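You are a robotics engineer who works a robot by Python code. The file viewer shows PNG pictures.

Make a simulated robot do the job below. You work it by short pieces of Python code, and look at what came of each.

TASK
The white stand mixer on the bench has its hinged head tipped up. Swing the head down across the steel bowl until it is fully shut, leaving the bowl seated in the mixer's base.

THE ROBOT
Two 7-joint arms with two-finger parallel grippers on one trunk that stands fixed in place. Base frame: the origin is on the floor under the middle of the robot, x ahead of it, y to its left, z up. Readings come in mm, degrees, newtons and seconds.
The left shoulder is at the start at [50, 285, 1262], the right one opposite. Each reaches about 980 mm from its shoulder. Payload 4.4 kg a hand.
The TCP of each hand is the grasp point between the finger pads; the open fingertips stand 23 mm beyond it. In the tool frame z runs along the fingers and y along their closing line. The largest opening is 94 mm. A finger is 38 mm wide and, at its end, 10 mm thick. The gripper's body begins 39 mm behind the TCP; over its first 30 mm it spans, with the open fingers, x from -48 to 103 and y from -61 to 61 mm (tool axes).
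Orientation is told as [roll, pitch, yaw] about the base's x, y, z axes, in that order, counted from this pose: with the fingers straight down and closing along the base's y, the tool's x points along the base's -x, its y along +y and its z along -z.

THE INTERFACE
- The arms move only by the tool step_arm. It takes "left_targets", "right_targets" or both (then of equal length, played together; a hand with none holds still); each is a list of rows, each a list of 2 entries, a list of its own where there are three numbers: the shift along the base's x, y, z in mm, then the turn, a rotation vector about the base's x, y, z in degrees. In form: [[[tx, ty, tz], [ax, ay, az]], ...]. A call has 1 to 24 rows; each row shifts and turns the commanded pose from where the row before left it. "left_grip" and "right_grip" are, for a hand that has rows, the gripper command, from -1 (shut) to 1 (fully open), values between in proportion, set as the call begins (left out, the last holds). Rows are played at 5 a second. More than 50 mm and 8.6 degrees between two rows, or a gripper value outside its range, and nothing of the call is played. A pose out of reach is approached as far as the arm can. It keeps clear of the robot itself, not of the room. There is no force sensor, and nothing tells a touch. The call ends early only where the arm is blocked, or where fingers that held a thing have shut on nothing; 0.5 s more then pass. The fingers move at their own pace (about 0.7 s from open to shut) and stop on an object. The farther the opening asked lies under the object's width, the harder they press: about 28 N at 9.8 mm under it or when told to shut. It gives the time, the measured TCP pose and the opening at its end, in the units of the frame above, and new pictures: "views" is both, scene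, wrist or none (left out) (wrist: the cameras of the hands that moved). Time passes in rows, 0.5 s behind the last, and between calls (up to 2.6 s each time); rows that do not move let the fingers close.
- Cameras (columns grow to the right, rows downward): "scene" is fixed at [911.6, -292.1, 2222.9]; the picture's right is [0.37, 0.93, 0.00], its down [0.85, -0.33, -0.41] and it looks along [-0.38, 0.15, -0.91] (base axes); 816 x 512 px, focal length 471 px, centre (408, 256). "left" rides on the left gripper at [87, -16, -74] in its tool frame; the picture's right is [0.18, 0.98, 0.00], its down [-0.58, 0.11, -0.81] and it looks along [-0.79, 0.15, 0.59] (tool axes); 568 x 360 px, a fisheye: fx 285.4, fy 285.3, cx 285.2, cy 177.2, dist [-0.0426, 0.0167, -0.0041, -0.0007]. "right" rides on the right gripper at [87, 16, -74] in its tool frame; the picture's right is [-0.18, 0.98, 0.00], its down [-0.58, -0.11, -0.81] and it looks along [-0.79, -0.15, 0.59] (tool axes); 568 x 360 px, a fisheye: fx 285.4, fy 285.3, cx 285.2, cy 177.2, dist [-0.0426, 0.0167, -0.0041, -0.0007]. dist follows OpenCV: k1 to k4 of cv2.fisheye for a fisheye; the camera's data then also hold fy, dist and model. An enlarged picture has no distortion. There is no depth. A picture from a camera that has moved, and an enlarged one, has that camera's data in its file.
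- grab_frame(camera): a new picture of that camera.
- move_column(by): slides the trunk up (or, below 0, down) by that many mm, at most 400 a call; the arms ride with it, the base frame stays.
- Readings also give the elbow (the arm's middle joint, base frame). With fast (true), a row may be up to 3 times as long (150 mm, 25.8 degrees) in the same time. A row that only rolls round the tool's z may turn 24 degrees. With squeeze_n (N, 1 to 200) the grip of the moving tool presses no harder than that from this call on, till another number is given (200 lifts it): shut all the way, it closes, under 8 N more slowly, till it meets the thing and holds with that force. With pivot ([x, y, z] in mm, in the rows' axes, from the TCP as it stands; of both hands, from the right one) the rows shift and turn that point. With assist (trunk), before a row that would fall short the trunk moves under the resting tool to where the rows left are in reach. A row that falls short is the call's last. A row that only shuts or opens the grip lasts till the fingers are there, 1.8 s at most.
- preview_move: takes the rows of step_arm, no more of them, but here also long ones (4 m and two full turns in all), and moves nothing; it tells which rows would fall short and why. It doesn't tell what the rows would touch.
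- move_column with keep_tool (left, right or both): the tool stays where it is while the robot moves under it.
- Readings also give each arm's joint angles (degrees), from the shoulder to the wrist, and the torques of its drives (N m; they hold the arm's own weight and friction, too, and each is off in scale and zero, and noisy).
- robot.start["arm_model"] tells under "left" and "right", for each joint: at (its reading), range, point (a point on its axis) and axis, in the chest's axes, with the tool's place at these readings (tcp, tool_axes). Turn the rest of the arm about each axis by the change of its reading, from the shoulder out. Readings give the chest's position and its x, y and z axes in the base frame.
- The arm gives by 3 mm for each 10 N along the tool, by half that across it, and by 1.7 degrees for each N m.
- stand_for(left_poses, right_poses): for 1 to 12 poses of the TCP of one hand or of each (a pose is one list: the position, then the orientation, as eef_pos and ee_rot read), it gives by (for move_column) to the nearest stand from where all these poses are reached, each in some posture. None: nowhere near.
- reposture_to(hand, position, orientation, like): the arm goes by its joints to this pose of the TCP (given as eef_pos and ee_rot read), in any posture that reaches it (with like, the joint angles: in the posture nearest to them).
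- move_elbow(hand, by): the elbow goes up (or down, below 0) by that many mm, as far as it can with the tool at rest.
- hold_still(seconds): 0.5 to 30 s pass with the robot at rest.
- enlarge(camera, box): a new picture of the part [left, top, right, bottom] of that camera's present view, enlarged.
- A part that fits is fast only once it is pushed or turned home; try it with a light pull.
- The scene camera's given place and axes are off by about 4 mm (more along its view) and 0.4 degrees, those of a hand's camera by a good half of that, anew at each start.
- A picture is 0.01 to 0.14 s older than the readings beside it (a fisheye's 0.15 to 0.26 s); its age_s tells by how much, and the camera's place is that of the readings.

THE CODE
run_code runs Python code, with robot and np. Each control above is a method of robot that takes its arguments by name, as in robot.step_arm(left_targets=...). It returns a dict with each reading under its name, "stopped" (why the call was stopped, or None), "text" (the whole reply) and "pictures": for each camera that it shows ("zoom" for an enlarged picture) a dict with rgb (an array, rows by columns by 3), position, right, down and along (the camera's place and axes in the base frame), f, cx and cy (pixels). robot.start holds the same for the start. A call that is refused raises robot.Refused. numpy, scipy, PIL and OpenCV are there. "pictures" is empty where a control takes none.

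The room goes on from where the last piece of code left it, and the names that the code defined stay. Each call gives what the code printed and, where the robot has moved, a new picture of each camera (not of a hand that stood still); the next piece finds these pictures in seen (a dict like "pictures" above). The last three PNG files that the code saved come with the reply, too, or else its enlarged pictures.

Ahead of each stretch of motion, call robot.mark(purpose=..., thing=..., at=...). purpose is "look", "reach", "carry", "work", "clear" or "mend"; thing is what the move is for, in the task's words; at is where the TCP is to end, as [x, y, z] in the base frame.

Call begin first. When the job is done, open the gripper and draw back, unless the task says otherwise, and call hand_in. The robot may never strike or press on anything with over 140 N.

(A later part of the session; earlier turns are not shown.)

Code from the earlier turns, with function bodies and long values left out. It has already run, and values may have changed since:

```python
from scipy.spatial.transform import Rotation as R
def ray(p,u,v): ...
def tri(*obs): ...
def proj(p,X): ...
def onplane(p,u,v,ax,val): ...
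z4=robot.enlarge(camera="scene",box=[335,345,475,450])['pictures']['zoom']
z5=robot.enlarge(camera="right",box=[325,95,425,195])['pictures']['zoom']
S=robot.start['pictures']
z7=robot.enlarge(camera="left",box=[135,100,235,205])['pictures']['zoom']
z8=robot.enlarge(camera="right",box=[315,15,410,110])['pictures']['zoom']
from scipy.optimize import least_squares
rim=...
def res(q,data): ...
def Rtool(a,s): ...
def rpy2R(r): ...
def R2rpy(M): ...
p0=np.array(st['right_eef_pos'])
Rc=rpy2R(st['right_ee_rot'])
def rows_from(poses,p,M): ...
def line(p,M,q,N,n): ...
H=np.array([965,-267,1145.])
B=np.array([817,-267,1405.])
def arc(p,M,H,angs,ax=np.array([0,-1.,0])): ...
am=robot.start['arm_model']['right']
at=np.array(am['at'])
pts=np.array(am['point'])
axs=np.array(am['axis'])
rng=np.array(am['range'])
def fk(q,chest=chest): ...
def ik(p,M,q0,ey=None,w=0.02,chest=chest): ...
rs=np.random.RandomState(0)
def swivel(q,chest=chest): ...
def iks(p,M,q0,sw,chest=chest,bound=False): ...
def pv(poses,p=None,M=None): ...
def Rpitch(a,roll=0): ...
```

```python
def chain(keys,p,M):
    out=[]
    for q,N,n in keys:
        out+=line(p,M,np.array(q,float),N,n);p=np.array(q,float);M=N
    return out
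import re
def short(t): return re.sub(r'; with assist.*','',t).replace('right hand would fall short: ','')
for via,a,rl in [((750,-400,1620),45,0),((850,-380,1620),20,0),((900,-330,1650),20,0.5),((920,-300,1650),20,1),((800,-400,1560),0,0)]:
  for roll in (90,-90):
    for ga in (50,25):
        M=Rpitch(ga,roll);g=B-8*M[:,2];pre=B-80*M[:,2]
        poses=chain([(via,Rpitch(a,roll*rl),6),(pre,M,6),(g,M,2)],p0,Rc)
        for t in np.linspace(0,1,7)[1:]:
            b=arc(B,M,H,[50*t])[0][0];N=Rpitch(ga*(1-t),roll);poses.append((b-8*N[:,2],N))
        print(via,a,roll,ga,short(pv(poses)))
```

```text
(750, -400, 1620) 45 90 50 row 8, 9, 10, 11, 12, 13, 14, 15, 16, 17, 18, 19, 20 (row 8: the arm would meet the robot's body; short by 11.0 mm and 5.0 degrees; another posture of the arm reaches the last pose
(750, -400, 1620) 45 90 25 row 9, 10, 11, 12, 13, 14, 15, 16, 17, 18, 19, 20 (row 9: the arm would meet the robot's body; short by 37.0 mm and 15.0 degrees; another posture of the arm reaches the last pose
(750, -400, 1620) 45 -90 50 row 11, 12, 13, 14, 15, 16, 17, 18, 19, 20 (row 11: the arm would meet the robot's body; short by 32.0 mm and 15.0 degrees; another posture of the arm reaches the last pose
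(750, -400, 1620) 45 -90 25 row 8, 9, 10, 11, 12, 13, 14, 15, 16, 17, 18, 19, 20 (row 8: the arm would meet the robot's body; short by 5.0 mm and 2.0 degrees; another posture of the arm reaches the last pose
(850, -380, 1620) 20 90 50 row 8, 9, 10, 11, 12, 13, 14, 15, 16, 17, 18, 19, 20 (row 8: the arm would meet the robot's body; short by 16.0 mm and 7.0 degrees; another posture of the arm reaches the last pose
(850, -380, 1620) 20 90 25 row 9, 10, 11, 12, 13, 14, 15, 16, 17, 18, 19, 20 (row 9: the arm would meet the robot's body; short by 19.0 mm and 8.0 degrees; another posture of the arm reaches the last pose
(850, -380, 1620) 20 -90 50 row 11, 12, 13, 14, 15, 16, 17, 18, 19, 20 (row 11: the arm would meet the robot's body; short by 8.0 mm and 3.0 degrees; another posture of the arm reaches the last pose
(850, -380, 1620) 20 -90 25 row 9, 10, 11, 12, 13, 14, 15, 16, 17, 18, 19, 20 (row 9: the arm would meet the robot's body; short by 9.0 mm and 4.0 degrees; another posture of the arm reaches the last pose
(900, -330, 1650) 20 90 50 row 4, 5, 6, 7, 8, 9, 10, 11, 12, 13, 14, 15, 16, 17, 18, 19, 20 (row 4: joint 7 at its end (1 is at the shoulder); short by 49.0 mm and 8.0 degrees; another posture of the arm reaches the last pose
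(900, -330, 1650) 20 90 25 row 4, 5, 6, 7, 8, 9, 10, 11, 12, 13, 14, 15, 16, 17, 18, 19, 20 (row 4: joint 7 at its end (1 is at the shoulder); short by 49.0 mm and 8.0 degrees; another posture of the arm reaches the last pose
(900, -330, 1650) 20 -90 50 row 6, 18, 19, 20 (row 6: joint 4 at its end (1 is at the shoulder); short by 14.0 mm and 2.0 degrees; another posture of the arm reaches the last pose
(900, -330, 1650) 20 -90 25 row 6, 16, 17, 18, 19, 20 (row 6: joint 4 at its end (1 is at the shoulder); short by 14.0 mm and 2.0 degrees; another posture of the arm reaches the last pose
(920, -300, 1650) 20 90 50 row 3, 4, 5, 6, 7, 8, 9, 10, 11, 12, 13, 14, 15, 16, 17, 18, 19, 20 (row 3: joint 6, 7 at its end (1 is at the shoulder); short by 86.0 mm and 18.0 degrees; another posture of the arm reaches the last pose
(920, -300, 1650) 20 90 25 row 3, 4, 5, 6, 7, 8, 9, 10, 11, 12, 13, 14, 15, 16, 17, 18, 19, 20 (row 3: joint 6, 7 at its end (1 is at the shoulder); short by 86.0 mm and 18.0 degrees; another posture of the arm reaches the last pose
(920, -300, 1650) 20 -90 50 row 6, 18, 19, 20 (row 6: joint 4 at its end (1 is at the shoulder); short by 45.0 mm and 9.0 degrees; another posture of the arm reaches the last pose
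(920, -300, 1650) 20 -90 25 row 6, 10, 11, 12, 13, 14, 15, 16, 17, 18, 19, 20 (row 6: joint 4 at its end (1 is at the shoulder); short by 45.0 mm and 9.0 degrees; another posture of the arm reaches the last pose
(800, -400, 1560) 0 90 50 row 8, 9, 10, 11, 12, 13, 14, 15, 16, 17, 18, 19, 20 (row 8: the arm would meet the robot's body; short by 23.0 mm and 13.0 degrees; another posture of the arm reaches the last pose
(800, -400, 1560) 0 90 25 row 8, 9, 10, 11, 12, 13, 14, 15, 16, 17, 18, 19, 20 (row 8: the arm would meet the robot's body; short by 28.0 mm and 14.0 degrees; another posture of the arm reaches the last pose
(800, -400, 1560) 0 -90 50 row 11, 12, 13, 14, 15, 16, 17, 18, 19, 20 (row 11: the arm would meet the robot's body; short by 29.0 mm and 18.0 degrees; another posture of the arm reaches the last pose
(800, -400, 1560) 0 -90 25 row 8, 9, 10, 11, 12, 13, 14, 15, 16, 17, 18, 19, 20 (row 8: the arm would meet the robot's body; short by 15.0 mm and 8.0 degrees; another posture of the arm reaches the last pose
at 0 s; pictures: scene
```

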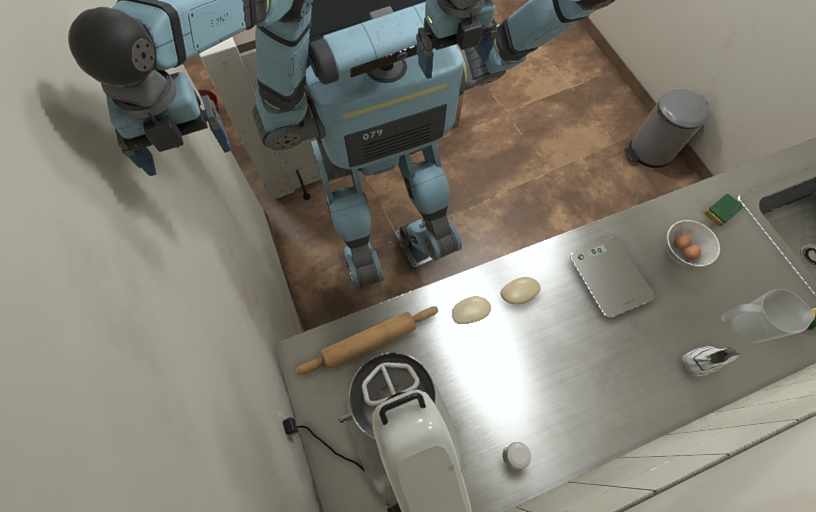

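```python
def ikq(p,M,q0,j,val,chest=chest):
    def f(q):
        a,b,P=fk(q,chest)
        return np.concatenate([a-p,R.from_matrix(b@M.T).as_rotvec(degrees=True)*5,[q[j]-val],1e-3*(q-q0)])
    s=least_squares(f,np.array(q0,float));return s.x,np.linalg.norm(s.fun[:7])
hand=np.array([[x,y,z] for x in(-48,110) for y in(-61,61) for z in(-39,-110)]+[[x,y,23] for x in(-19,19) for y in (-57,57)])
def sweep(qa,qb,chest=chest,verbose=False):
    A=fk(qa,chest)[0];Bq=fk(qb,chest)[0];dev=0;ymin=0;zmin=1e4;L=0;prev=A;zt=1e4
    for t in np.linspace(0,1,21):
        p,M,P=fk(qa+(qb-qa)*t,chest);u=np.clip((p-A)@(Bq-A)/max(1e-6,(Bq-A)@(Bq-A)),0,1)
        dev=max(dev,np.linalg.norm(p-A-u*(Bq-A)));hp=p+hand@M.T
        ymin=min(ymin,hp[:,1].min(),P[3][1]-65,P[5][1]-65);zmin=min(zmin,hp[:,2].min());L+=np.linalg.norm(p-prev);prev=p;zt=min(zt,p[2])
        if verbose and round(t*20)%2==0: print(round(t,2),p.round(0),P[3].round(0),P[5].round(0))
    return dict(dev=round(dev),ymin=round(ymin),zmin=round(zmin),L=round(L),sink=round(min(A[2],Bq[2])-zt))
def Ry(yaw,a,roll): return R.from_euler('z',yaw,degrees=True).as_matrix()@Rpitch(a,roll)
for V1,a1,r1 in [((860,-220,1660),20,0),((880,-220,1650),20,0),((880,-200,1620),25,0),((860,-200,1620),30,0),((900,-200,1580),25,0)]:
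    V1=np.array(V1,float);qa,e=ikq(V1,Rpitch(a1,r1),[135,-10,147,30,30,40,140],2,145)
    print(V1,a1,qa.round(0),round(e,1),short(pv(chain([((620,-380,1670),Rpitch(60,0),6),(V1,Rpitch(a1,r1),10)],p0,Rc))))
    for V2,a2 in [((830,-200,1600),25),((780,-200,1580),25),((740,-200,1560),25),((740,-200,1540),35)]:
      for q3 in (0,20):
        qb,e=ikq(np.array(V2,float),Ry(-5,a2,90),[90,0,0,50,0,-70,90],2,q3)
        print('    ',V2,a2,qb.round(0),round(e,1),sweep(qa,qb))
```

```text
[ 860. -220. 1660.] 20 [137. -13. 145.  30.  42.  42. 173.] 0.0 every row is in reach
     (830, -200, 1600) 25 [ 98.  -8.  -0.  50. -11. -84.  98.] 0.0 {'dev': 246, 'ymin': -544, 'zmin': 1539, 'L': 618, 'sink': 0}
     (830, -200, 1600) 25 [100. -17.  20.  50. -30. -81.  89.] 0.0 {'dev': 182, 'ymin': -493, 'zmin': 1539, 'L': 472, 'sink': 0}
     (780, -200, 1580) 25 [ 91.  -9.  -0.  67. -13. -93.  96.] 0.0 {'dev': 268, 'ymin': -582, 'zmin': 1519, 'L': 657, 'sink': 0}
     (780, -200, 1580) 25 [ 93. -21.  20.  67. -32. -88.  84.] 0.0 {'dev': 190, 'ymin': -513, 'zmin': 1519, 'L': 480, 'sink': 0}
     (740, -200, 1560) 25 [ 86. -11.  -0.  78. -15. -99.  94.] 0.0 {'dev': 286, 'ymin': -605, 'zmin': 1499, 'L': 697, 'sink': 0}
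     (740, -200, 1560) 25 [ 88. -25.  20.  78. -35. -92.  80.] 0.0 {'dev': 199, 'ymin': -523, 'zmin': 1499, 'L': 503, 'sink': 0}
     (740, -200, 1540) 35 [  87.  -10.   -0.   74.  -13. -107.   94.] 0.0 {'dev': 272, 'ymin': -593, 'zmin': 1480, 'L': 679, 'sink': 0}
     (740, -200, 1540) 35 [  89.  -24.   20.   74.  -35. -101.   81.] 0.0 {'dev': 189, 'ymin': -516, 'zmin': 1480, 'L': 497, 'sink': 0}
[ 880. -220. 1650.] 20 [132. -11. 145.  22.  38.  44. 177.] 0.0 every row is in reach
     (830, -200, 1600) 25 [ 98.  -8.  -0.  50. -11. -84.  98.] 0.0 {'dev': 216, 'ymin': -528, 'zmin': 1534, 'L': 541, 'sink': 0}
     (830, -200, 1600) 25 [100. -17.  20.  50. -30. -81.  89.] 0.0 {'dev': 156, 'ymin': -477, 'zmin': 1530, 'L': 407, 'sink': 0}
     (780, -200, 1580) 25 [ 91.  -9.  -0.  67. -13. -93.  96.] 0.0 {'dev': 245, 'ymin': -570, 'zmin': 1511, 'L': 602, 'sink': 0}
     (780, -200, 1580) 25 [ 93. -21.  20.  67. -32. -88.  84.] 0.0 {'dev': 171, 'ymin': -498, 'zmin': 1506, 'L': 437, 'sink': 0}
     (740, -200, 1560) 25 [ 86. -11.  -0.  78. -15. -99.  94.] 0.0 {'dev': 267, 'ymin': -594, 'zmin': 1490, 'L': 655, 'sink': 0}
     (740, -200, 1560) 25 [ 88. -25.  20.  78. -35. -92.  80.] 0.0 {'dev': 184, 'ymin': -508, 'zmin': 1488, 'L': 474, 'sink': 0}
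     (740, -200, 1540) 35 [  87.  -10.   -0.   74.  -13. -107.   94.] 0.0 {'dev': 251, 'ymin': -581, 'zmin': 1480, 'L': 631, 'sink': 0}
     (740, -200, 1540) 35 [  89.  -24.   20.   74.  -35. -101.   81.] 0.0 {'dev': 172, 'ymin': -500, 'zmin': 1480, 'L': 462, 'sink': 0}
[ 880. -200. 1620.] 25 [132. -13. 145.  24.  38.  47. 178.] 0.0 every row is in reach
     (830, -200, 1600) 25 [ 98.  -8.  -0.  50. -11. -84.  98.] 0.0 {'dev': 242, 'ymin': -524, 'zmin': 1515, 'L': 572, 'sink': 0}
     (830, -200, 1600) 25 [100. -17.  20.  50. -30. -81.  89.] 0.0 {'dev': 180, 'ymin': -471, 'zmin': 1511, 'L': 433, 'sink': 0}
     (780, -200, 1580) 25 [ 91.  -9.  -0.  67. -13. -93.  96.] 0.0 {'dev': 266, 'ymin': -565, 'zmin': 1494, 'L': 627, 'sink': 0}
     (780, -200, 1580) 25 [ 93. -21.  20.  67. -32. -88.  84.] 0.0 {'dev': 188, 'ymin': -492, 'zmin': 1488, 'L': 457, 'sink': 0}
     (740, -200, 1560) 25 [ 86. -11.  -0.  78. -15. -99.  94.] 0.0 {'dev': 285, 'ymin': -589, 'zmin': 1476, 'L': 677, 'sink': 0}
     (740, -200, 1560) 25 [ 88. -25.  20.  78. -35. -92.  80.] 0.0 {'dev': 197, 'ymin': -502, 'zmin': 1471, 'L': 490, 'sink': 0}
     (740, -200, 1540) 35 [  87.  -10.   -0.   74.  -13. -107.   94.] 0.0 {'dev': 270, 'ymin': -576, 'zmin': 1480, 'L': 654, 'sink': 0}
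     (740, -200, 1540) 35 [  89.  -24.   20.   74.  -35. -101.   81.] 0.0 {'dev': 186, 'ymin': -495, 'zmin': 1479, 'L': 478, 'sink': 0}
[ 860. -200. 1620.] 30 [134. -14. 145.  28.  39.  52. 177.] 0.0 every row is in reach
     (830, -200, 1600) 25 [ 98.  -8.  -0.  50. -11. -84.  98.] 0.0 {'dev': 265, 'ymin': -534, 'zmin': 1523, 'L': 628, 'sink': 0}
     (830, -200, 1600) 25 [100. -17.  20.  50. -30. -81.  89.] 0.0 {'dev': 202, 'ymin': -482, 'zmin': 1519, 'L': 484, 'sink': 0}
     (780, -200, 1580) 25 [ 91.  -9.  -0.  67. -13. -93.  96.] 0.0 {'dev': 285, 'ymin': -574, 'zmin': 1503, 'L': 673, 'sink': 0}
     (780, -200, 1580) 25 [ 93. -21.  20.  67. -32. -88.  84.] 0.0 {'dev': 207, 'ymin': -502, 'zmin': 1497, 'L': 497, 'sink': 0}
     (740, -200, 1560) 25 [ 86. -11.  -0.  78. -15. -99.  94.] 0.0 {'dev': 302, 'ymin': -597, 'zmin': 1485, 'L': 716, 'sink': 0}
     (740, -200, 1560) 25 [ 88. -25.  20.  78. -35. -92.  80.] 0.0 {'dev': 214, 'ymin': -512, 'zmin': 1481, 'L': 521, 'sink': 0}
     (740, -200, 1540) 35 [  87.  -10.   -0.   74.  -13. -107.   94.] 0.0 {'dev': 289, 'ymin': -586, 'zmin': 1480, 'L': 696, 'sink': 0}
     (740, -200, 1540) 35 [  89.  -24.   20.   74.  -35. -101.   81.] 0.0 {'dev': 204, 'ymin': -506, 'zmin': 1480, 'L': 513, 'sink': 0}
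[ 900. -200. 1580.] 25 [129. -14. 145.  27.  40.  43. 177.] 0.0 every row is in reach
     (830, -200, 1600) 25 [ 98.  -8.  -0.  50. -11. -84.  98.] 0.0 {'dev': 247, 'ymin': -524, 'zmin': 1481, 'L': 582, 'sink': 0}
     (830, -200, 1600) 25 [100. -17.  20.  50. -30. -81.  89.] 0.0 {'dev': 187, 'ymin': -472, 'zmin': 1476, 'L': 440, 'sink': 0}
     (780, -200, 1580) 25 [ 91.  -9.  -0.  67. -13. -93.  96.] 0.0 {'dev': 272, 'ymin': -565, 'zmin': 1462, 'L': 635, 'sink': 5}
     (780, -200, 1580) 25 [ 93. -21.  20.  67. -32. -88.  84.] 0.0 {'dev': 191, 'ymin': -493, 'zmin': 1457, 'L': 464, 'sink': 9}
     (740, -200, 1560) 25 [ 86. -11.  -0.  78. -15. -99.  94.] 0.0 {'dev': 288, 'ymin': -589, 'zmin': 1445, 'L': 683, 'sink': 0}
     (740, -200, 1560) 25 [ 88. -25.  20.  78. -35. -92.  80.] 0.0 {'dev': 196, 'ymin': -503, 'zmin': 1439, 'L': 494, 'sink': 4}
     (740, -200, 1540) 35 [  87.  -10.   -0.   74.  -13. -107.   94.] 0.0 {'dev': 274, 'ymin': -576, 'zmin': 1452, 'L': 659, 'sink': 0}
     (740, -200, 1540) 35 [  89.  -24.   20.   74.  -35. -101.   81.] 0.0 {'dev': 186, 'ymin': -496, 'zmin': 1447, 'L': 481, 'sink': 0}
at 0 s; pictures: scene
```

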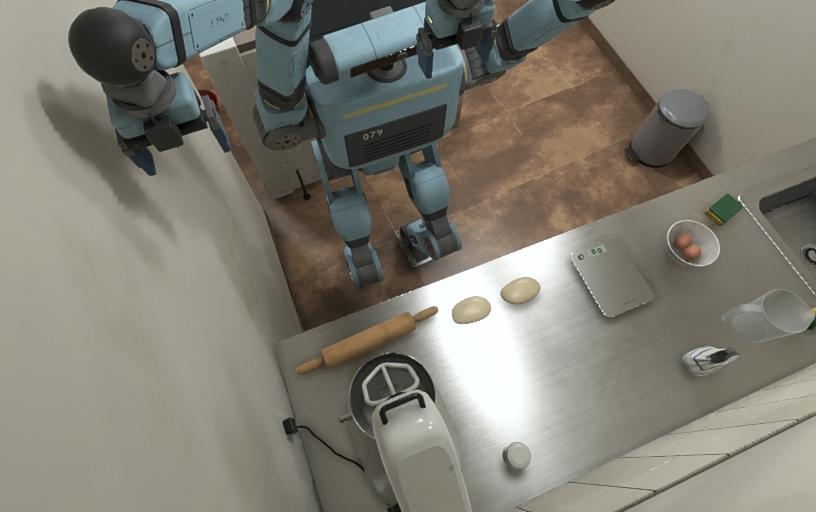

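```python
def ease(n,ramp=0.3):
    t=(np.arange(n)+.5)/n;v=np.minimum(1,np.minimum(t,1-t)/ramp);return np.cumsum(v)/v.sum()
def bez(p,M,c,q,N,n):
    rv=R.from_matrix(N@M.T).as_rotvec();c=np.array(c,float);q=np.array(q,float)
    return [((1-t)**2*p+2*t*(1-t)*c+t*t*q,R.from_rotvec(rv*t).as_matrix()@M) for t in ease(n)]
def mx(rows): return max(np.linalg.norm(r[0]) for r in rows).round(1),max(np.linalg.norm(r[1]) for r in rows).round(1)
for V1,y1,a1,r1 in [((890,-160,1600),6,22,-10),((880,-160,1610),0,22,-10),((890,-160,1600),6,22,0),((890,-160,1600),6,22,20)]:
    V1=np.array(V1,float);M1=Ry(y1,a1,r1)
    qa,e=ikq(V1,M1,[135,-10,147,30,30,40,140],2,145)
    poses=bez(p0,Rc,(720,-400,1650),V1,M1,22)
    print(V1,qa.round(0),mx(rows_from(poses,p0,Rc)),short(pv(poses)))
    for V2,y2,a2 in [((850,-160,1580),0,22),((830,-160,1580),-5,25),((830,-150,1600),-5,25)]:
      for q3 in (5,15):
        qb,e=ikq(np.array(V2,float),Ry(y2,a2,90),[90,0,0,50,0,-70,90],2,q3)
        print('    ',V2,a2,qb.round(0),round(e,1),sweep(qa,qb))
```

```text
[ 890. -160. 1600.] [131. -16. 145.  28.  48.  41. 160.] (np.float64(36.6), np.float64(4.5)) every row is in reach
     (850, -160, 1580) 22 [ 96. -13.   5.  49. -14. -77.  95.] 0.0 {'dev': 239, 'ymin': -484, 'zmin': 1492, 'L': 566, 'sink': 0}
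     (850, -160, 1580) 22 [ 97. -17.  15.  49. -22. -76.  90.] 0.0 {'dev': 208, 'ymin': -459, 'zmin': 1490, 'L': 493, 'sink': 0}
     (830, -160, 1580) 25 [ 96. -14.   5.  52. -19. -83.  97.] 0.0 {'dev': 234, 'ymin': -481, 'zmin': 1492, 'L': 556, 'sink': 0}
     (830, -160, 1580) 25 [ 97. -18.  15.  52. -28. -81.  93.] 0.0 {'dev': 201, 'ymin': -454, 'zmin': 1489, 'L': 484, 'sink': 0}
     (830, -150, 1600) 25 [ 99. -14.   5.  47. -19. -82.  99.] 0.0 {'dev': 230, 'ymin': -465, 'zmin': 1496, 'L': 553, 'sink': 0}
     (830, -150, 1600) 25 [100. -18.  15.  47. -28. -80.  95.] 0.0 {'dev': 199, 'ymin': -441, 'zmin': 1495, 'L': 486, 'sink': 0}
[ 880. -160. 1610.] [133. -17. 145.  29.  39.  41. 169.] (np.float64(36.3), np.float64(4.5)) every row is in reach
     (850, -160, 1580) 22 [ 96. -13.   5.  49. -14. -77.  95.] 0.0 {'dev': 232, 'ymin': -476, 'zmin': 1506, 'L': 549, 'sink': 0}
     (850, -160, 1580) 22 [ 97. -17.  15.  49. -22. -76.  90.] 0.0 {'dev': 201, 'ymin': -450, 'zmin': 1504, 'L': 475, 'sink': 0}
     (830, -160, 1580) 25 [ 96. -14.   5.  52. -19. -83.  97.] 0.0 {'dev': 227, 'ymin': -473, 'zmin': 1505, 'L': 537, 'sink': 0}
     (830, -160, 1580) 25 [ 97. -18.  15.  52. -28. -81.  93.] 0.0 {'dev': 194, 'ymin': -446, 'zmin': 1503, 'L': 464, 'sink': 0}
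     (830, -150, 1600) 25 [ 99. -14.   5.  47. -19. -82.  99.] 0.0 {'dev': 223, 'ymin': -457, 'zmin': 1509, 'L': 535, 'sink': 0}
     (830, -150, 1600) 25 [100. -18.  15.  47. -28. -80.  95.] 0.0 {'dev': 193, 'ymin': -432, 'zmin': 1507, 'L': 468, 'sink': 0}
[ 890. -160. 1600.] [131. -16. 145.  28.  48.  41. 170.] (np.float64(36.6), np.float64(4.4)) every row is in reach
     (850, -160, 1580) 22 [ 96. -13.   5.  49. -14. -77.  95.] 0.0 {'dev': 239, 'ymin': -483, 'zmin': 1493, 'L': 566, 'sink': 0}
     (850, -160, 1580) 22 [ 97. -17.  15.  49. -22. -76.  90.] 0.0 {'dev': 208, 'ymin': -457, 'zmin': 1490, 'L': 493, 'sink': 0}
     (830, -160, 1580) 25 [ 96. -14.   5.  52. -19. -83.  97.] 0.0 {'dev': 234, 'ymin': -480, 'zmin': 1492, 'L': 556, 'sink': 0}
     (830, -160, 1580) 25 [ 97. -18.  15.  52. -28. -81.  93.] 0.0 {'dev': 201, 'ymin': -453, 'zmin': 1489, 'L': 484, 'sink': 0}
     (830, -150, 1600) 25 [ 99. -14.   5.  47. -19. -82.  99.] 0.0 {'dev': 230, 'ymin': -464, 'zmin': 1499, 'L': 553, 'sink': 0}
     (830, -150, 1600) 25 [100. -18.  15.  47. -28. -80.  95.] 0.0 {'dev': 199, 'ymin': -439, 'zmin': 1496, 'L': 486, 'sink': 0}
[ 890. -160. 1600.] [131. -16. 145.  28.  48.  41. 190.] (np.float64(36.6), np.float64(4.5)) row 16, 17, 18, 19, 20, 21 (row 16: the arm would meet the robot's body; short by 10.0 mm and 1.0 degrees; another posture of the arm reaches the last pose
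     (850, -160, 1580) 22 [ 96. -13.   5.  49. -14. -77.  95.] 0.0 {'dev': 239, 'ymin': -482, 'zmin': 1499, 'L': 566, 'sink': 0}
     (850, -160, 1580) 22 [ 97. -17.  15.  49. -22. -76.  90.] 0.0 {'dev': 208, 'ymin': -456, 'zmin': 1495, 'L': 493, 'sink': 0}
     (830, -160, 1580) 25 [ 96. -14.   5.  52. -19. -83.  97.] 0.0 {'dev': 234, 'ymin': -478, 'zmin': 1498, 'L': 556, 'sink': 0}
     (830, -160, 1580) 25 [ 97. -18.  15.  52. -28. -81.  93.] 0.0 {'dev': 201, 'ymin': -451, 'zmin': 1494, 'L': 484, 'sink': 0}
     (830, -150, 1600) 25 [ 99. -14.   5.  47. -19. -82.  99.] 0.0 {'dev': 230, 'ymin': -460, 'zmin': 1499, 'L': 553, 'sink': 0}
     (830, -150, 1600) 25 [100. -18.  15.  47. -28. -80.  95.] 0.0 {'dev': 199, 'ymin': -435, 'zmin': 1499, 'L': 486, 'sink': 0}
at 0 s; pictures: scene
```

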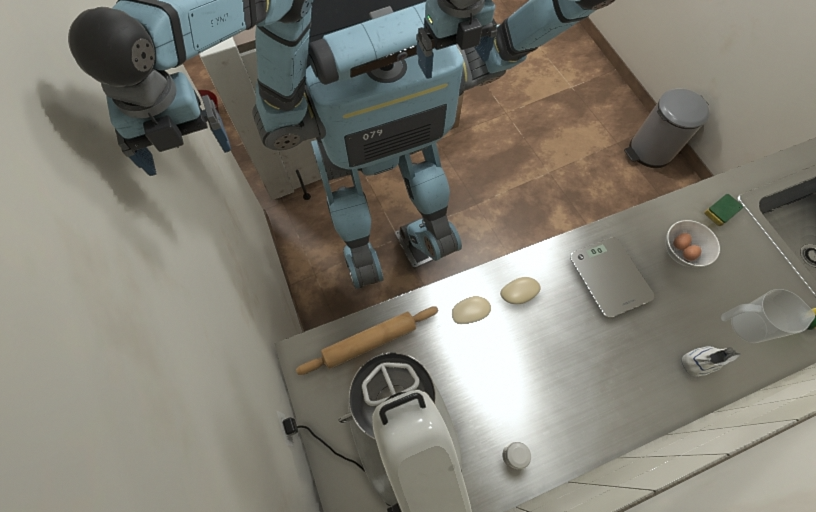

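```python
V1=np.array([900,-165,1625.]);M1=Ry(0,16,-10)
print(ikq(V1,M1,[135,-10,147,30,30,40,140],2,145)[0].round(0))
poses=bez(p0,Rc,(720,-400,1660),V1,M1,20)
t=pv(poses);print(t,mx(rows_from(poses,p0,Rc)))
def show(r):
    for k in ('t','stopped','right_eef_pos','right_ee_rot','right_gripper_width','right_joint angles','right_joint torques','right_elbow','chest position'): print(k,r.get(k))
if t.startswith('every'):
    robot.mark(purpose="reach",thing="the stand mixer's head",at=V1.tolist())
    r=robot.step_arm(right_targets=rows_from(poses,p0,Rc));show(r)
```

```text
[129. -14. 145.  20.  35.  38. 174.]
every row is in reach (np.float64(40.6), np.float64(5.3))
t 4.5
stopped None
right_eef_pos [899.1, -163.3, 1624.5]
right_ee_rot [-30.9, -71.4, 32.4]
right_gripper_width 94.0
right_joint angles [125.8, -17.4, 121.3, 21.0, 61.3, 40.9, 168.8]
right_joint torques [28.7, 4.33, -4.5, -3.27, 0.2, -0.7, -0.01]
right_elbow [386.4, -173.9, 1492.5]
chest position [-0.4, 0.1, 1262.0]
at 4 s; pictures: scene, right
```

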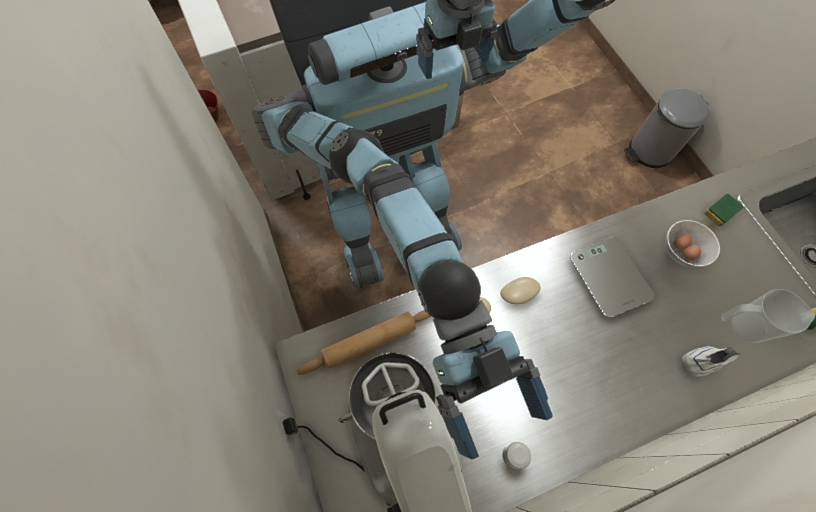

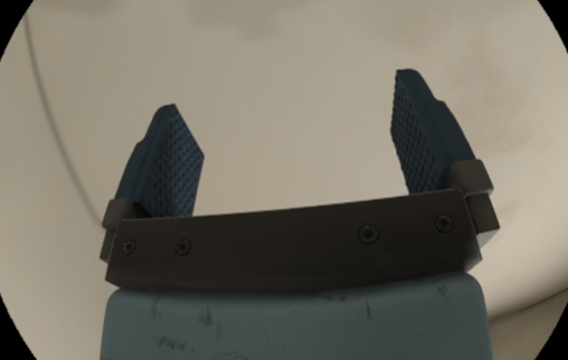

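```python
qa=np.array(r['right_joint angles']);print(fk(qa)[0])
def campose(p,M):
    return dict(position=p+M@np.array([87,16,-74.]),right=M@np.array([-.184,.983,0]),down=M@np.array([-.58,-.11,-.807]),along=M@np.array([-.793,-.149,.59]),f=285.4,fy=285.3,cx=285.2,cy=177.2,dist=S['right']['dist'],model='fisheye')
for V2,y2,a2 in [((830,-160,1580),-5,25),((800,-180,1560),-5,35),((790,-180,1550),-10,38),((780,-190,1550),-10,38),((790,-190,1530),-10,40),((800,-180,1540),-10,40)]:
  for q3 in (0,10,15):
    qb,e=ikq(np.array(V2,float),Ry(y2,a2,90),[90,0,0,50,0,-70,90],2,q3)
    print(V2,a2,qb.round(0),round(e,1),sweep(qa,qb))
  print(proj(campose(np.array(V2,float),Ry(y2,a2,90)),[B,[965,-210,1145],[760,-265,1100]]).round(0).tolist())
```

```text
[ 899.04474409 -163.19667912 1625.4561319 ]
(830, -160, 1580) 25 [ 96. -12.  -0.  52. -15. -84. 100.] 0.0 {'dev': 188, 'ymin': -433, 'zmin': 1517, 'L': 477, 'sink': 0}
(830, -160, 1580) 25 [ 96. -16.  10.  52. -24. -82.  95.] 0.0 {'dev': 159, 'ymin': -410, 'zmin': 1515, 'L': 419, 'sink': 0}
(830, -160, 1580) 25 [ 97. -18.  15.  52. -28. -81.  93.] 0.0 {'dev': 146, 'ymin': -399, 'zmin': 1514, 'L': 395, 'sink': 0}
[[151.0, 192.0], [98.0, 62.0], [41.0, 170.0]]
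(800, -180, 1560) 35 [ 94. -10.  -0.  57. -12. -97.  98.] 0.0 {'dev': 198, 'ymin': -449, 'zmin': 1500, 'L': 501, 'sink': 0}
(800, -180, 1560) 35 [ 95. -15.  10.  57. -22. -95.  93.] 0.0 {'dev': 167, 'ymin': -423, 'zmin': 1500, 'L': 442, 'sink': 0}
(800, -180, 1560) 35 [ 95. -18.  15.  57. -27. -94.  90.] 0.0 {'dev': 153, 'ymin': -410, 'zmin': 1500, 'L': 417, 'sink': 0}
[[187.0, 143.0], [147.0, 17.0], [73.0, 118.0]]
(790, -180, 1550) 38 [  94.  -11.   -0.   58.  -16. -101.  101.] 0.0 {'dev': 190, 'ymin': -442, 'zmin': 1491, 'L': 497, 'sink': 0}
(790, -180, 1550) 38 [ 94. -17.  10.  58. -27. -99.  96.] 0.0 {'dev': 160, 'ymin': -416, 'zmin': 1491, 'L': 441, 'sink': 0}
(790, -180, 1550) 38 [ 95. -19.  15.  58. -32. -98.  93.] 0.0 {'dev': 146, 'ymin': -403, 'zmin': 1491, 'L': 419, 'sink': 0}
[[211.0, 126.0], [163.0, 0.0], [91.0, 103.0]]
(780, -190, 1550) 38 [  93.  -11.   -0.   61.  -16. -103.  100.] 0.0 {'dev': 199, 'ymin': -454, 'zmin': 1491, 'L': 505, 'sink': 0}
(780, -190, 1550) 38 [  93.  -16.   10.   61.  -27. -101.   94.] 0.0 {'dev': 167, 'ymin': -427, 'zmin': 1491, 'L': 446, 'sink': 0}
(780, -190, 1550) 38 [ 94. -19.  15.  61. -32. -99.  92.] 0.0 {'dev': 152, 'ymin': -413, 'zmin': 1491, 'L': 422, 'sink': 0}
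[[212.0, 112.0], [165.0, -7.0], [91.0, 95.0]]
(790, -190, 1530) 40 [  92.  -11.   -0.   60.  -16. -103.  100.] 0.0 {'dev': 193, 'ymin': -452, 'zmin': 1472, 'L': 504, 'sink': 0}
(790, -190, 1530) 40 [  92.  -16.   10.   60.  -27. -101.   95.] 0.0 {'dev': 162, 'ymin': -425, 'zmin': 1472, 'L': 446, 'sink': 0}
(790, -190, 1530) 40 [ 93. -19.  15.  60. -32. -99.  92.] 0.0 {'dev': 148, 'ymin': -412, 'zmin': 1472, 'L': 423, 'sink': 0}
[[223.0, 123.0], [174.0, -9.0], [96.0, 96.0]]
(800, -180, 1540) 40 [  94.  -11.   -0.   55.  -16. -101.  101.] 0.0 {'dev': 185, 'ymin': -435, 'zmin': 1482, 'L': 495, 'sink': 0}
(800, -180, 1540) 40 [ 95. -16.  10.  55. -26. -99.  96.] 0.0 {'dev': 156, 'ymin': -410, 'zmin': 1482, 'L': 442, 'sink': 0}
(800, -180, 1540) 40 [ 95. -18.  15.  55. -31. -98.  94.] 0.0 {'dev': 143, 'ymin': -399, 'zmin': 1482, 'L': 421, 'sink': 0}
[[215.0, 134.0], [170.0, -1.0], [95.0, 103.0]]
at 4 s; pictures: none, as the robot has not moved
```

```python
V2=np.array([770,-185,1535.]);M2=Ry(-10,32,90)
qb,e=ikq(V2,M2,[90,0,0,50,0,-70,90],2,11);sw=sweep(qa,qb,verbose=True)
print(qb.round(0),sw,proj(campose(V2,M2),[B,[965,-210,1145],[760,-265,1100]]).round(0).tolist())
if sw['dev']<185 and sw['ymin']>-450:
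    robot.mark(purpose="reach",thing="the handle of the stand mixer's head",at=V2.tolist())
    r=robot.reposture_to(hand="right",position=V2.tolist(),orientation=R2rpy(M2).tolist(),like=qb.tolist());show(r)
```

```text
0.0 [ 899. -163. 1625.] [ 385. -176. 1491.] [ 743. -163. 1670.]
0.1 [ 919. -244. 1626.] [ 398. -176. 1471.] [ 762. -204. 1635.]
0.2 [ 918. -299. 1643.] [ 409. -175. 1451.] [ 770. -242. 1611.]
0.3 [ 908. -323. 1664.] [ 419. -174. 1430.] [ 769. -275. 1597.]
0.4 [ 896. -319. 1678.] [ 427. -172. 1409.] [ 760. -298. 1592.]
0.5 [ 885. -297. 1678.] [ 434. -169. 1387.] [ 746. -310. 1595.]
0.6 [ 875. -269. 1661.] [ 440. -166. 1364.] [ 728. -307. 1604.]
0.7 [ 862. -242. 1632.] [ 444. -162. 1341.] [ 708. -290. 1614.]
0.8 [ 841. -221. 1598.] [ 447. -158. 1317.] [ 686. -259. 1622.]
0.9 [ 811. -204. 1565.] [ 448. -153. 1292.] [ 662. -215. 1625.]
1.0 [ 770. -185. 1535.] [ 447. -149. 1267.] [ 635. -161. 1621.]
[ 88. -19.  11.  69. -31. -97.  91.] {'dev': 167, 'ymin': -438, 'zmin': 1474, 'L': 443, 'sink': 0} [[217.0, 119.0], [150.0, 3.0], [79.0, 112.0]]
t 13.7
stopped None
right_eef_pos [769.3, -184.8, 1534.7]
right_ee_rot [57.9, 0.2, -99.8]
right_gripper_width 94.0
right_joint angles [128.5, 22.9, -102.5, 69.4, 74.1, -72.1, 148.2]
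right_joint torques [24.84, -1.0, 10.87, -3.87, -0.74, 0.26, 0.04]
right_elbow [361.4, -431.6, 1503.6]
chest position [-0.4, 0.1, 1262.1]
at 14 s; pictures: scene, right
```

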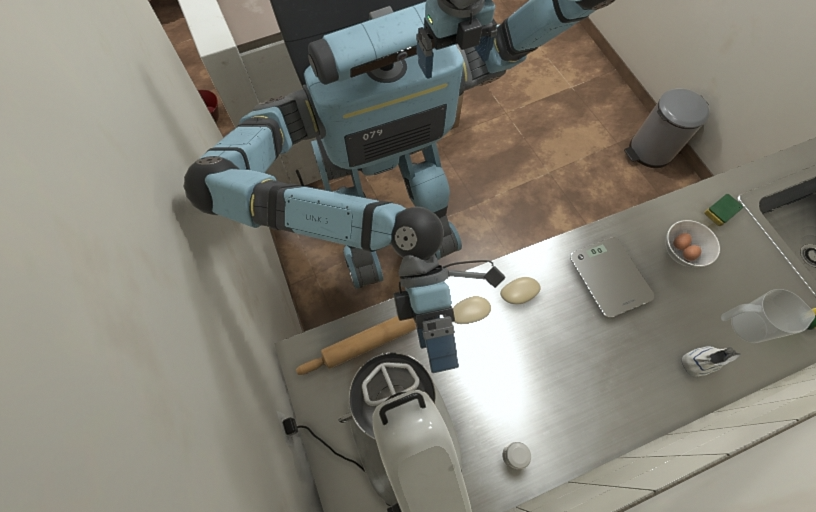

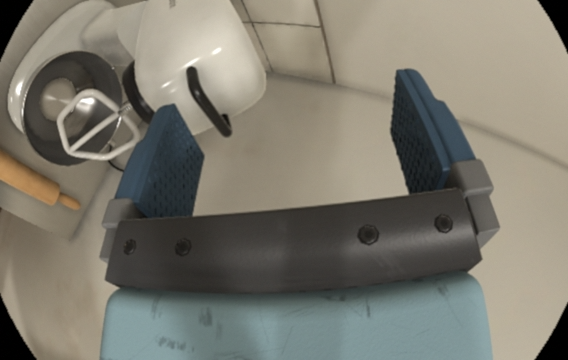

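```python
print(r['text'])
qn=np.array(r['right_joint angles']);print(sweep(qa,qn,verbose=True))
W2=seen['right']
ze=robot.enlarge(camera="scene",box=[140,110,340,290])['pictures']['zoom']
za=robot.enlarge(camera="right",box=[140,30,280,170])['pictures']['zoom']
zb=robot.enlarge(camera="right",box=[10,0,190,180])['pictures']['zoom']
print(proj(ze,r['right_elbow']),ze['f'])
q=qn.copy();print(swivel(qn))
for sw in range(-70,-200,-10):
    q,e=iks(V2,M2,q,sw);print(sw,q.round(0),fk(q)[2][3].round(0))
```

```text
t: 13.7
left_eef_pos: [353.6, 22.9, 1639.9]
left_ee_rot: [-0.1, 0.0, 0.1]
left_gripper_width: 94.1
left_joint angles: [149.2, 13.8, -87.6, 75.6, -33.9, 115.2, -103.2]
left_joint torques: [15.93, 2.93, 6.62, -12.35, -0.19, 0.25, 0.03]
left_elbow: [259.3, 369.5, 1617.8]
right_eef_pos: [769.3, -184.8, 1534.7]
right_ee_rot: [57.9, 0.2, -99.8]
right_gripper_width: 94.0
right_joint angles: [128.5, 22.9, -102.5, 69.4, 74.1, -72.1, 148.2]
right_joint torques: [24.84, -1.0, 10.87, -3.87, -0.74, 0.26, 0.04]
right_elbow: [361.4, -431.6, 1503.6]
trunk travel left (down, up): [-341.0, 222.0]
chest position: [-0.4, 0.1, 1262.1]
chest axes: [[1.0, 0.0, 0.0], [0.0, 1.0, -0.0001], [0.0, 0.0001, 1.0]]
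0.0 [ 899. -163. 1625.] [ 385. -176. 1491.] [ 743. -163. 1670.]
0.1 [ 871. -327. 1722.] [ 385. -207. 1503.] [ 719. -272. 1715.]
0.2 [ 786. -443. 1836.] [ 383. -236. 1513.] [ 663. -358. 1773.]
0.3 [ 668. -485. 1949.] [ 380. -262. 1522.] [ 587. -405. 1833.]
0.4 [ 554. -448. 2036.] [ 376. -286. 1528.] [ 508. -407. 1886.]
0.5 [ 480. -349. 2078.] [ 372. -308. 1531.] [ 445. -367. 1920.]
0.6 [ 467. -223. 2063.] [ 369. -330. 1531.] [ 416. -297. 1928.]
0.7 [ 517. -115. 1988.] [ 368. -352. 1528.] [ 429. -219. 1901.]
0.8 [ 609.  -62. 1862.] [ 367. -376. 1523.] [ 481. -158. 1839.]
0.9 [ 706.  -86. 1703.] [ 365. -402. 1515.] [ 557. -135. 1743.]
1.0 [ 770. -185. 1534.] [ 361. -431. 1504.] [ 635. -162. 1620.]
{'dev': 635, 'ymin': -570, 'zmin': 1474, 'L': 1663, 'sink': 0}
[[360.66278775 211.97475099]] 1339.6
-72.16572763607334
-70 [ 130.   22. -105.   69.   75.  -71.  148.] [ 357. -428. 1511.]
-80 [124.  23. -94.  69.  68. -77. 147.] [ 377. -434. 1480.]
-90 [118.  23. -83.  69.  60. -82. 144.] [ 397. -433. 1448.]
-100 [112.  22. -73.  69.  52. -87. 141.] [ 415. -426. 1415.]
-110 [106.  20. -62.  69.  44. -91. 137.] [ 431. -412. 1384.]
-120 [101.  17. -53.  69.  36. -95. 132.] [ 445. -393. 1355.]
-130 [ 97.  13. -43.  69.  27. -98. 127.] [ 456. -368. 1328.]
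-140 [  94.    9.  -34.   69.   18. -100.  122.] [ 464. -340. 1305.]
-150 [  91.    4.  -25.   69.    9. -101.  116.] [ 469. -307. 1287.]
-160 [  89.   -1.  -17.   69.   -0. -102.  110.] [ 470. -272. 1273.]
-170 [  88.   -6.   -9.   69.  -10. -101.  104.] [ 467. -235. 1265.]
-180 [  87.  -12.   -1.   69.  -19. -100.   99.] [ 461. -198. 1262.]
-190 [ 88. -17.   8.  69. -28. -98.  93.] [ 452. -162. 1265.]
at 14 s; pictures: 064_zoom.png, 065_zoom.png, 066_zoom.png
```

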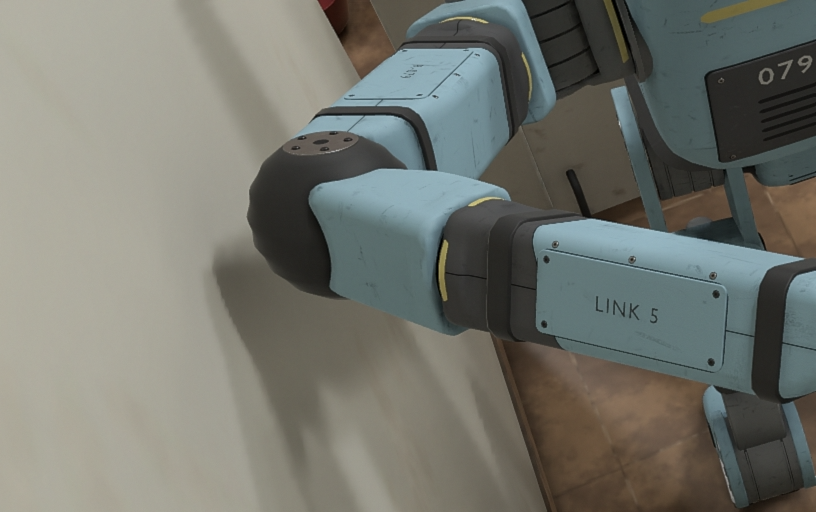

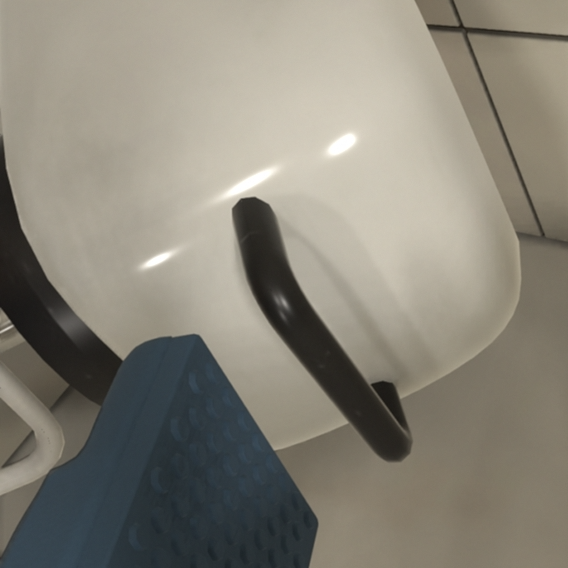

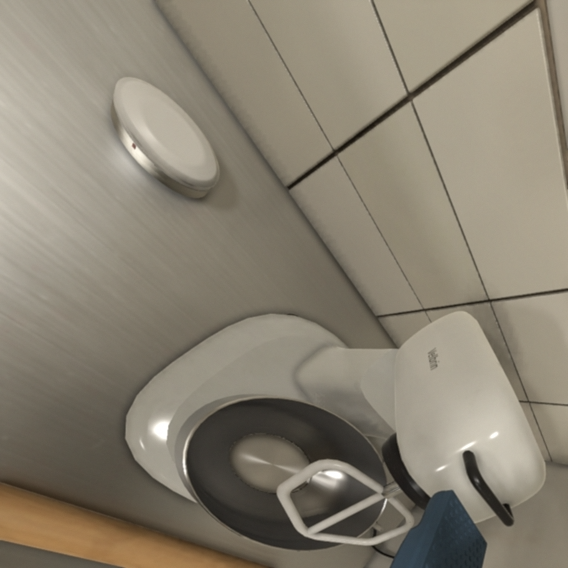

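```python
print('R corner',tri((z4,299,320),(za,397,445)),tri((z5,280,416),(za,397,445)),tri((z4,299,320),(z5,280,416),(za,397,445)))
print('R base',tri((z4,312,380),(za,383,390)),tri((z5,260,404),(za,383,390)))
print('L corner',tri((z4,472,247),(za,275,292)))
print('L base',tri((z4,497,298),(za,252,212)))
print('beater tip',tri((z4,297,99),(zb,303,535)),tri((z8,303,345),(zb,303,535)))
print('beater neck',tri((z5,289,120),(zb,385,494)))
rimb=(zb,[(185,465),(200,422),(265,399),(340,422),(384,470),(378,520),(305,549),(230,526)])
for data in (rim[1:]+[rimb],rim+[rimb],[rim[1],rimb]):
    s=least_squares(res,[770,-270,1080,105],args=(data,));print(s.x.round(1),np.abs(s.fun).max().round(1))
for z in (1130,1150,1170): print([onplane(zb,*uv,2,z) for uv in [(362,380),(372,352),(395,350),(390,428)]])
robot.mark(purpose="reach",thing="the handle of the stand mixer's head",at=V2.tolist())
r=robot.move_elbow(hand="right",by=-240);show(r)
```

```text
R corner (array([ 819.3, -299.6, 1396.2]), [2.3, 2.3]) (array([ 818.4, -291.2, 1402.9]), [0.3, 0.3]) (array([ 818.6, -295.2, 1401.8]), [5.5, 4.0, 2.2])
R base (array([ 837.4, -302.3, 1375.1]), [2.5, 2.5]) (array([ 836.1, -294.1, 1382. ]), [0.2, 0.2])
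L corner (array([ 818.8, -234.3, 1394.1]), [3.1, 3.1])
L base (array([ 836.6, -230.2, 1373.4]), [4.3, 4.3])
beater tip (array([ 695.1, -270.3, 1144.4]), [0.7, 0.7]) (array([ 700.9, -256.1, 1189. ]), [4.4, 4.4])
beater neck (array([ 784.8, -257.9, 1254.7]), [2.1, 2.1])
[ 756.9 -259.5 1098.5   99.1] 6.9
[ 759.6 -263.1 1093.7  100.1] 9.2
[ 759.2 -257.3 1094.4   99.3] 5.9
[array([ 901.6, -204.5, 1130. ]), array([ 938.2, -191.2, 1130. ]), array([ 967.7, -204.4, 1130. ]), array([ 884.2, -262.8, 1130. ])]
[array([ 894.1, -199.5, 1150. ]), array([ 929.1, -186.8, 1150. ]), array([ 957.3, -199.4, 1150. ]), array([ 877.5, -255.2, 1150. ])]
[array([ 886.7, -194.5, 1170. ]), array([ 920. , -182.4, 1170. ]), array([ 947. , -194.4, 1170. ]), array([ 870.8, -247.7, 1170. ])]
t 16.3
stopped None
right_eef_pos [769.1, -185.2, 1534.7]
right_ee_rot [57.9, 0.0, -100.1]
right_gripper_width 94.0
right_joint angles [88.3, -2.3, -15.0, 69.6, -2.7, -102.0, 108.8]
right_joint torques [28.27, 0.33, 2.44, 3.8, -0.38, 0.63, 0.14]
right_elbow [467.0, -262.1, 1268.7]
chest position [-0.7, -1.6, 1262.6]
at 16 s; pictures: scene
```

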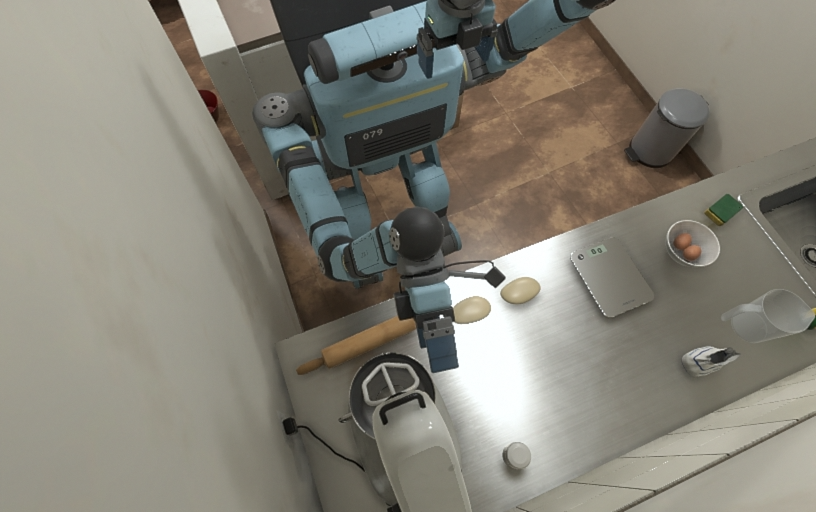

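```python
B=np.array([818,-259,1402.]);H=np.array([965,-258,1145.])
pc,Mc=V2.copy(),M2.copy()
Mp=Ry(0,45,90);pre=B-55*Mp[:,2]
poses=bez(pc,Mc,(765,-240,1475),pre,Mp,9)
Mg=Ry(0,48,90);g=B-8*Mg[:,2]
t=pv(poses+[(g,Mg)]+arc(g,Mg,H,np.linspace(0,54,10)[1:]),pc,Mc);print(t)
if t.startswith('every'):
    robot.mark(purpose="reach",thing="the handle of the stand mixer's head",at=pre.tolist())
    r=robot.step_arm(right_targets=rows_from(poses,pc,Mc),right_grip=0.2);show(r);pc,Mc=pre,Mp;print(pre,R2rpy(Mp))
```

```text
every row is in reach
t 18.6
stopped None
right_eef_pos [779.0, -258.3, 1439.4]
right_ee_rot [45.2, -0.1, -89.7]
right_gripper_width 55.9
right_joint angles [79.9, 3.0, -7.9, 73.7, 7.4, -107.8, 96.9]
right_joint torques [29.07, 0.77, 2.06, 4.29, 0.07, 0.54, 0.04]
right_elbow [468.1, -305.2, 1209.6]
chest position [-0.5, -1.5, 1262.6]
[ 779.10912703 -259.         1440.89087297] [ 4.50000000e+01 -1.27222187e-14 -9.00000000e+01]
at 19 s; pictures: scene, right
```

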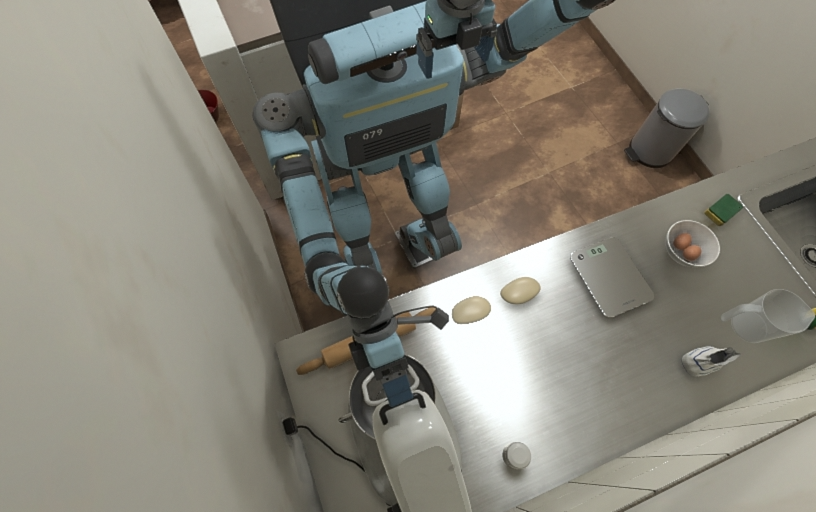

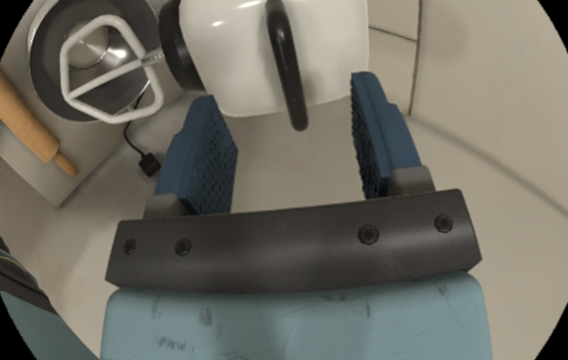

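```python
W3=seen['right']
zc=robot.enlarge(camera="right",box=[205,0,365,150])['pictures']['zoom']
zd=robot.enlarge(camera="right",box=[50,10,190,135])['pictures']['zoom']
zs=robot.enlarge(camera="scene",box=[335,345,475,450])['pictures']['zoom']
print(proj(zc,[[818.4,-291.2,1402.9],[818,-226,1402],[836,-294,1382],[836,-223,1382]]))
```

```text
[[320.82353124 478.81502152]
 [249.94869524 152.78010452]
 [309.23534673 407.84688308]
 [241.18892861  60.20229625]]
at 19 s; pictures: 072_zoom.png, 073_zoom.png, 074_zoom.png
```

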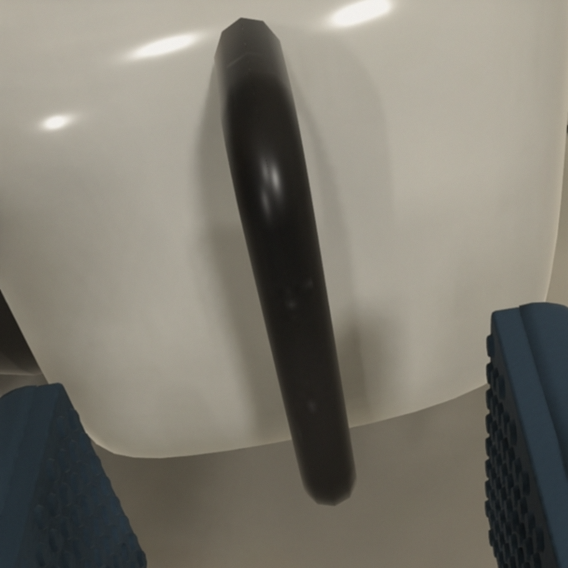

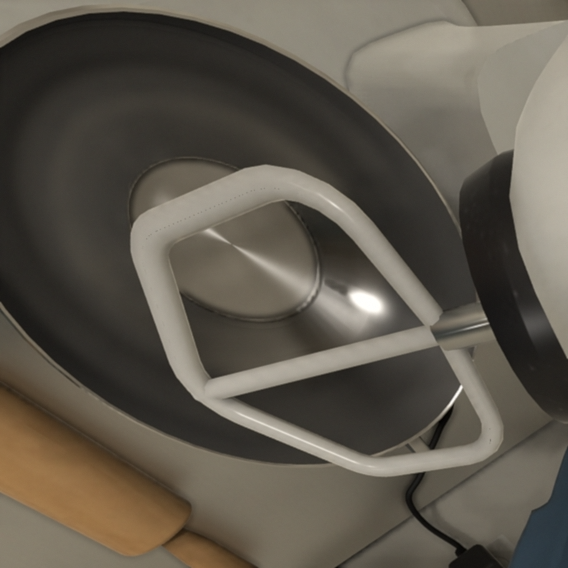

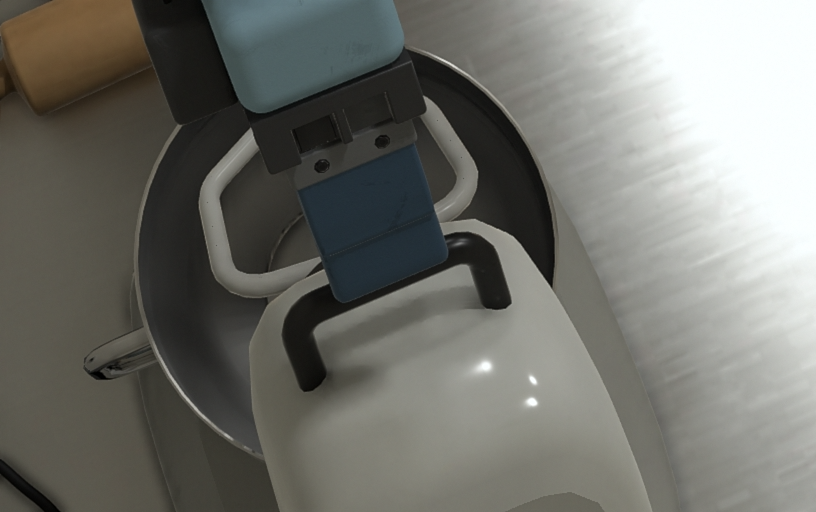

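```python
print('R corner',tri((z5,280,416),(za,397,445),(zc,328,480)))
print('L corner',tri((za,275,292),(zc,263,165)))
print('L base',tri((za,252,212),(zc,247,48)))
tip=tri((z8,303,346),(zb,303,535),(zd,203,390));neck=tri((z5,289,120),(zb,385,494),(zd,434,334));print(tip,neck)
print(tri((z4,297,99),(zd,203,390)),tri((z8,303,346),(zd,203,390),(z4,297,99)))
u=neck[0]-tip[0];th=np.degrees(np.arctan2(u[0],u[2]));print('tilt',th,np.linalg.norm(u))
print('bowl bottom centre',tri((z8,219,225),(zb,272,464),(zd,226,242)))
rimd=(zd,[(5,42),(110,10),(250,35),(350,90),(440,195),(462,390),(400,446),(290,463),(150,428),(50,362),(2,308)])
s=least_squares(res,[770,-270,1080,105],args=([rim[1],rimb,rimd],));print(s.x.round(1),np.abs(s.fun).max().round(1))
print('col top corner',tri((zb,362,380),(zd,480,95)),tri((zb,372,352),(zd,520,38)))
print('head rear low corner L',tri((zb,397,350),(z7,262,293)))
print('logo',tri((zb,434,358),(z7,228,425)))
# finger tip in scene cam for bias
Mm=rpy2R(r['right_ee_rot']);pm=np.array(r['right_eef_pos'])
print(proj(zs,[pm+Mm@np.array([x,38,23]) for x in (-19,19)]))
```

```text
R corner (array([ 818.6, -291.3, 1403.4]), [0.2, 0.8, 1.0])
L corner (array([ 817.2, -226.3, 1404.2]), [1.1, 1.1])
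L base (array([ 833.8, -219.7, 1386.2]), [0.5, 0.5])
(array([ 701.9, -256.3, 1188.5]), [4.0, 5.3, 1.4]) (array([ 783.7, -257.5, 1255. ]), [3.0, 1.4, 1.8])
(array([ 697. , -269.6, 1142.8]), [1.6, 1.6]) (array([ 704.2, -262.5, 1187.5]), [3.9, 5.3, 8.6])
tilt 50.89032301832377 105.42736836324812
bowl bottom centre (array([ 758.6, -255.5,  949.3]), [4.7, 4.2, 1.2])
[ 759.3 -257.4 1095.    99.9] 6.6
col top corner (array([ 935.5, -227.5, 1035. ]), [1.7, 1.7]) (array([ 978.3, -210.9, 1035.6]), [2.6, 2.6])
head rear low corner L (array([ 961.3, -209.8, 1145.1]), [7.8, 7.8])
logo (array([ 926.5, -197.8, 1272.4]), [4.0, 4.0])
[[364.65187815 288.88535941]
 [473.4839706  243.82872434]]
at 19 s; pictures: none, as the robot has not moved
```

```python
B=np.array([818,-259,1403.5]);H=np.array([958,-258,1140.])
Mg=Ry(0,49,90);g=B-11*Mg[:,2]+np.array([0,-0.4,1.0])
poses=bez(pc,Mc,(pc+g)/2,g,Mg,5)
robot.mark(purpose="reach",thing="the handle of the stand mixer's head",at=g.tolist())
r=robot.step_arm(right_targets=rows_from(poses,pc,Mc));show(r);pc,Mc=g,Mg;print(g,R2rpy(Mg))
if r['stopped'] is None and np.linalg.norm(np.array(r['right_eef_pos'])-g)<4:
    r=robot.step_arm(right_targets=[[[0,0,0],[0,0,0]]],right_grip=-1);show(r)
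```

```text
t 20.1
stopped None
right_eef_pos [810.8, -260.1, 1412.8]
right_ee_rot [41.2, 0.2, -89.8]
right_gripper_width 55.9
right_joint angles [80.6, 2.5, -7.7, 66.3, 7.4, -105.1, 96.3]
right_joint torques [29.14, 0.29, 1.3, 5.08, -0.06, 0.55, 0.03]
right_elbow [466.4, -298.6, 1215.3]
chest position [-0.6, -1.4, 1262.6]
[ 810.78335068 -259.4        1412.80180538] [ 41.   0. -90.]
t 21.1
stopped None
right_eef_pos [810.6, -260.0, 1412.3]
right_ee_rot [41.1, -0.1, -90.0]
right_gripper_width 10.4
right_joint angles [80.7, 2.5, -7.9, 66.1, 7.1, -105.2, 96.3]
right_joint torques [30.62, 0.57, 1.93, 5.17, -0.23, 0.91, 0.06]
right_elbow [466.4, -298.6, 1215.3]
chest position [-0.9, -1.4, 1262.6]
at 21 s; pictures: scene, right
```

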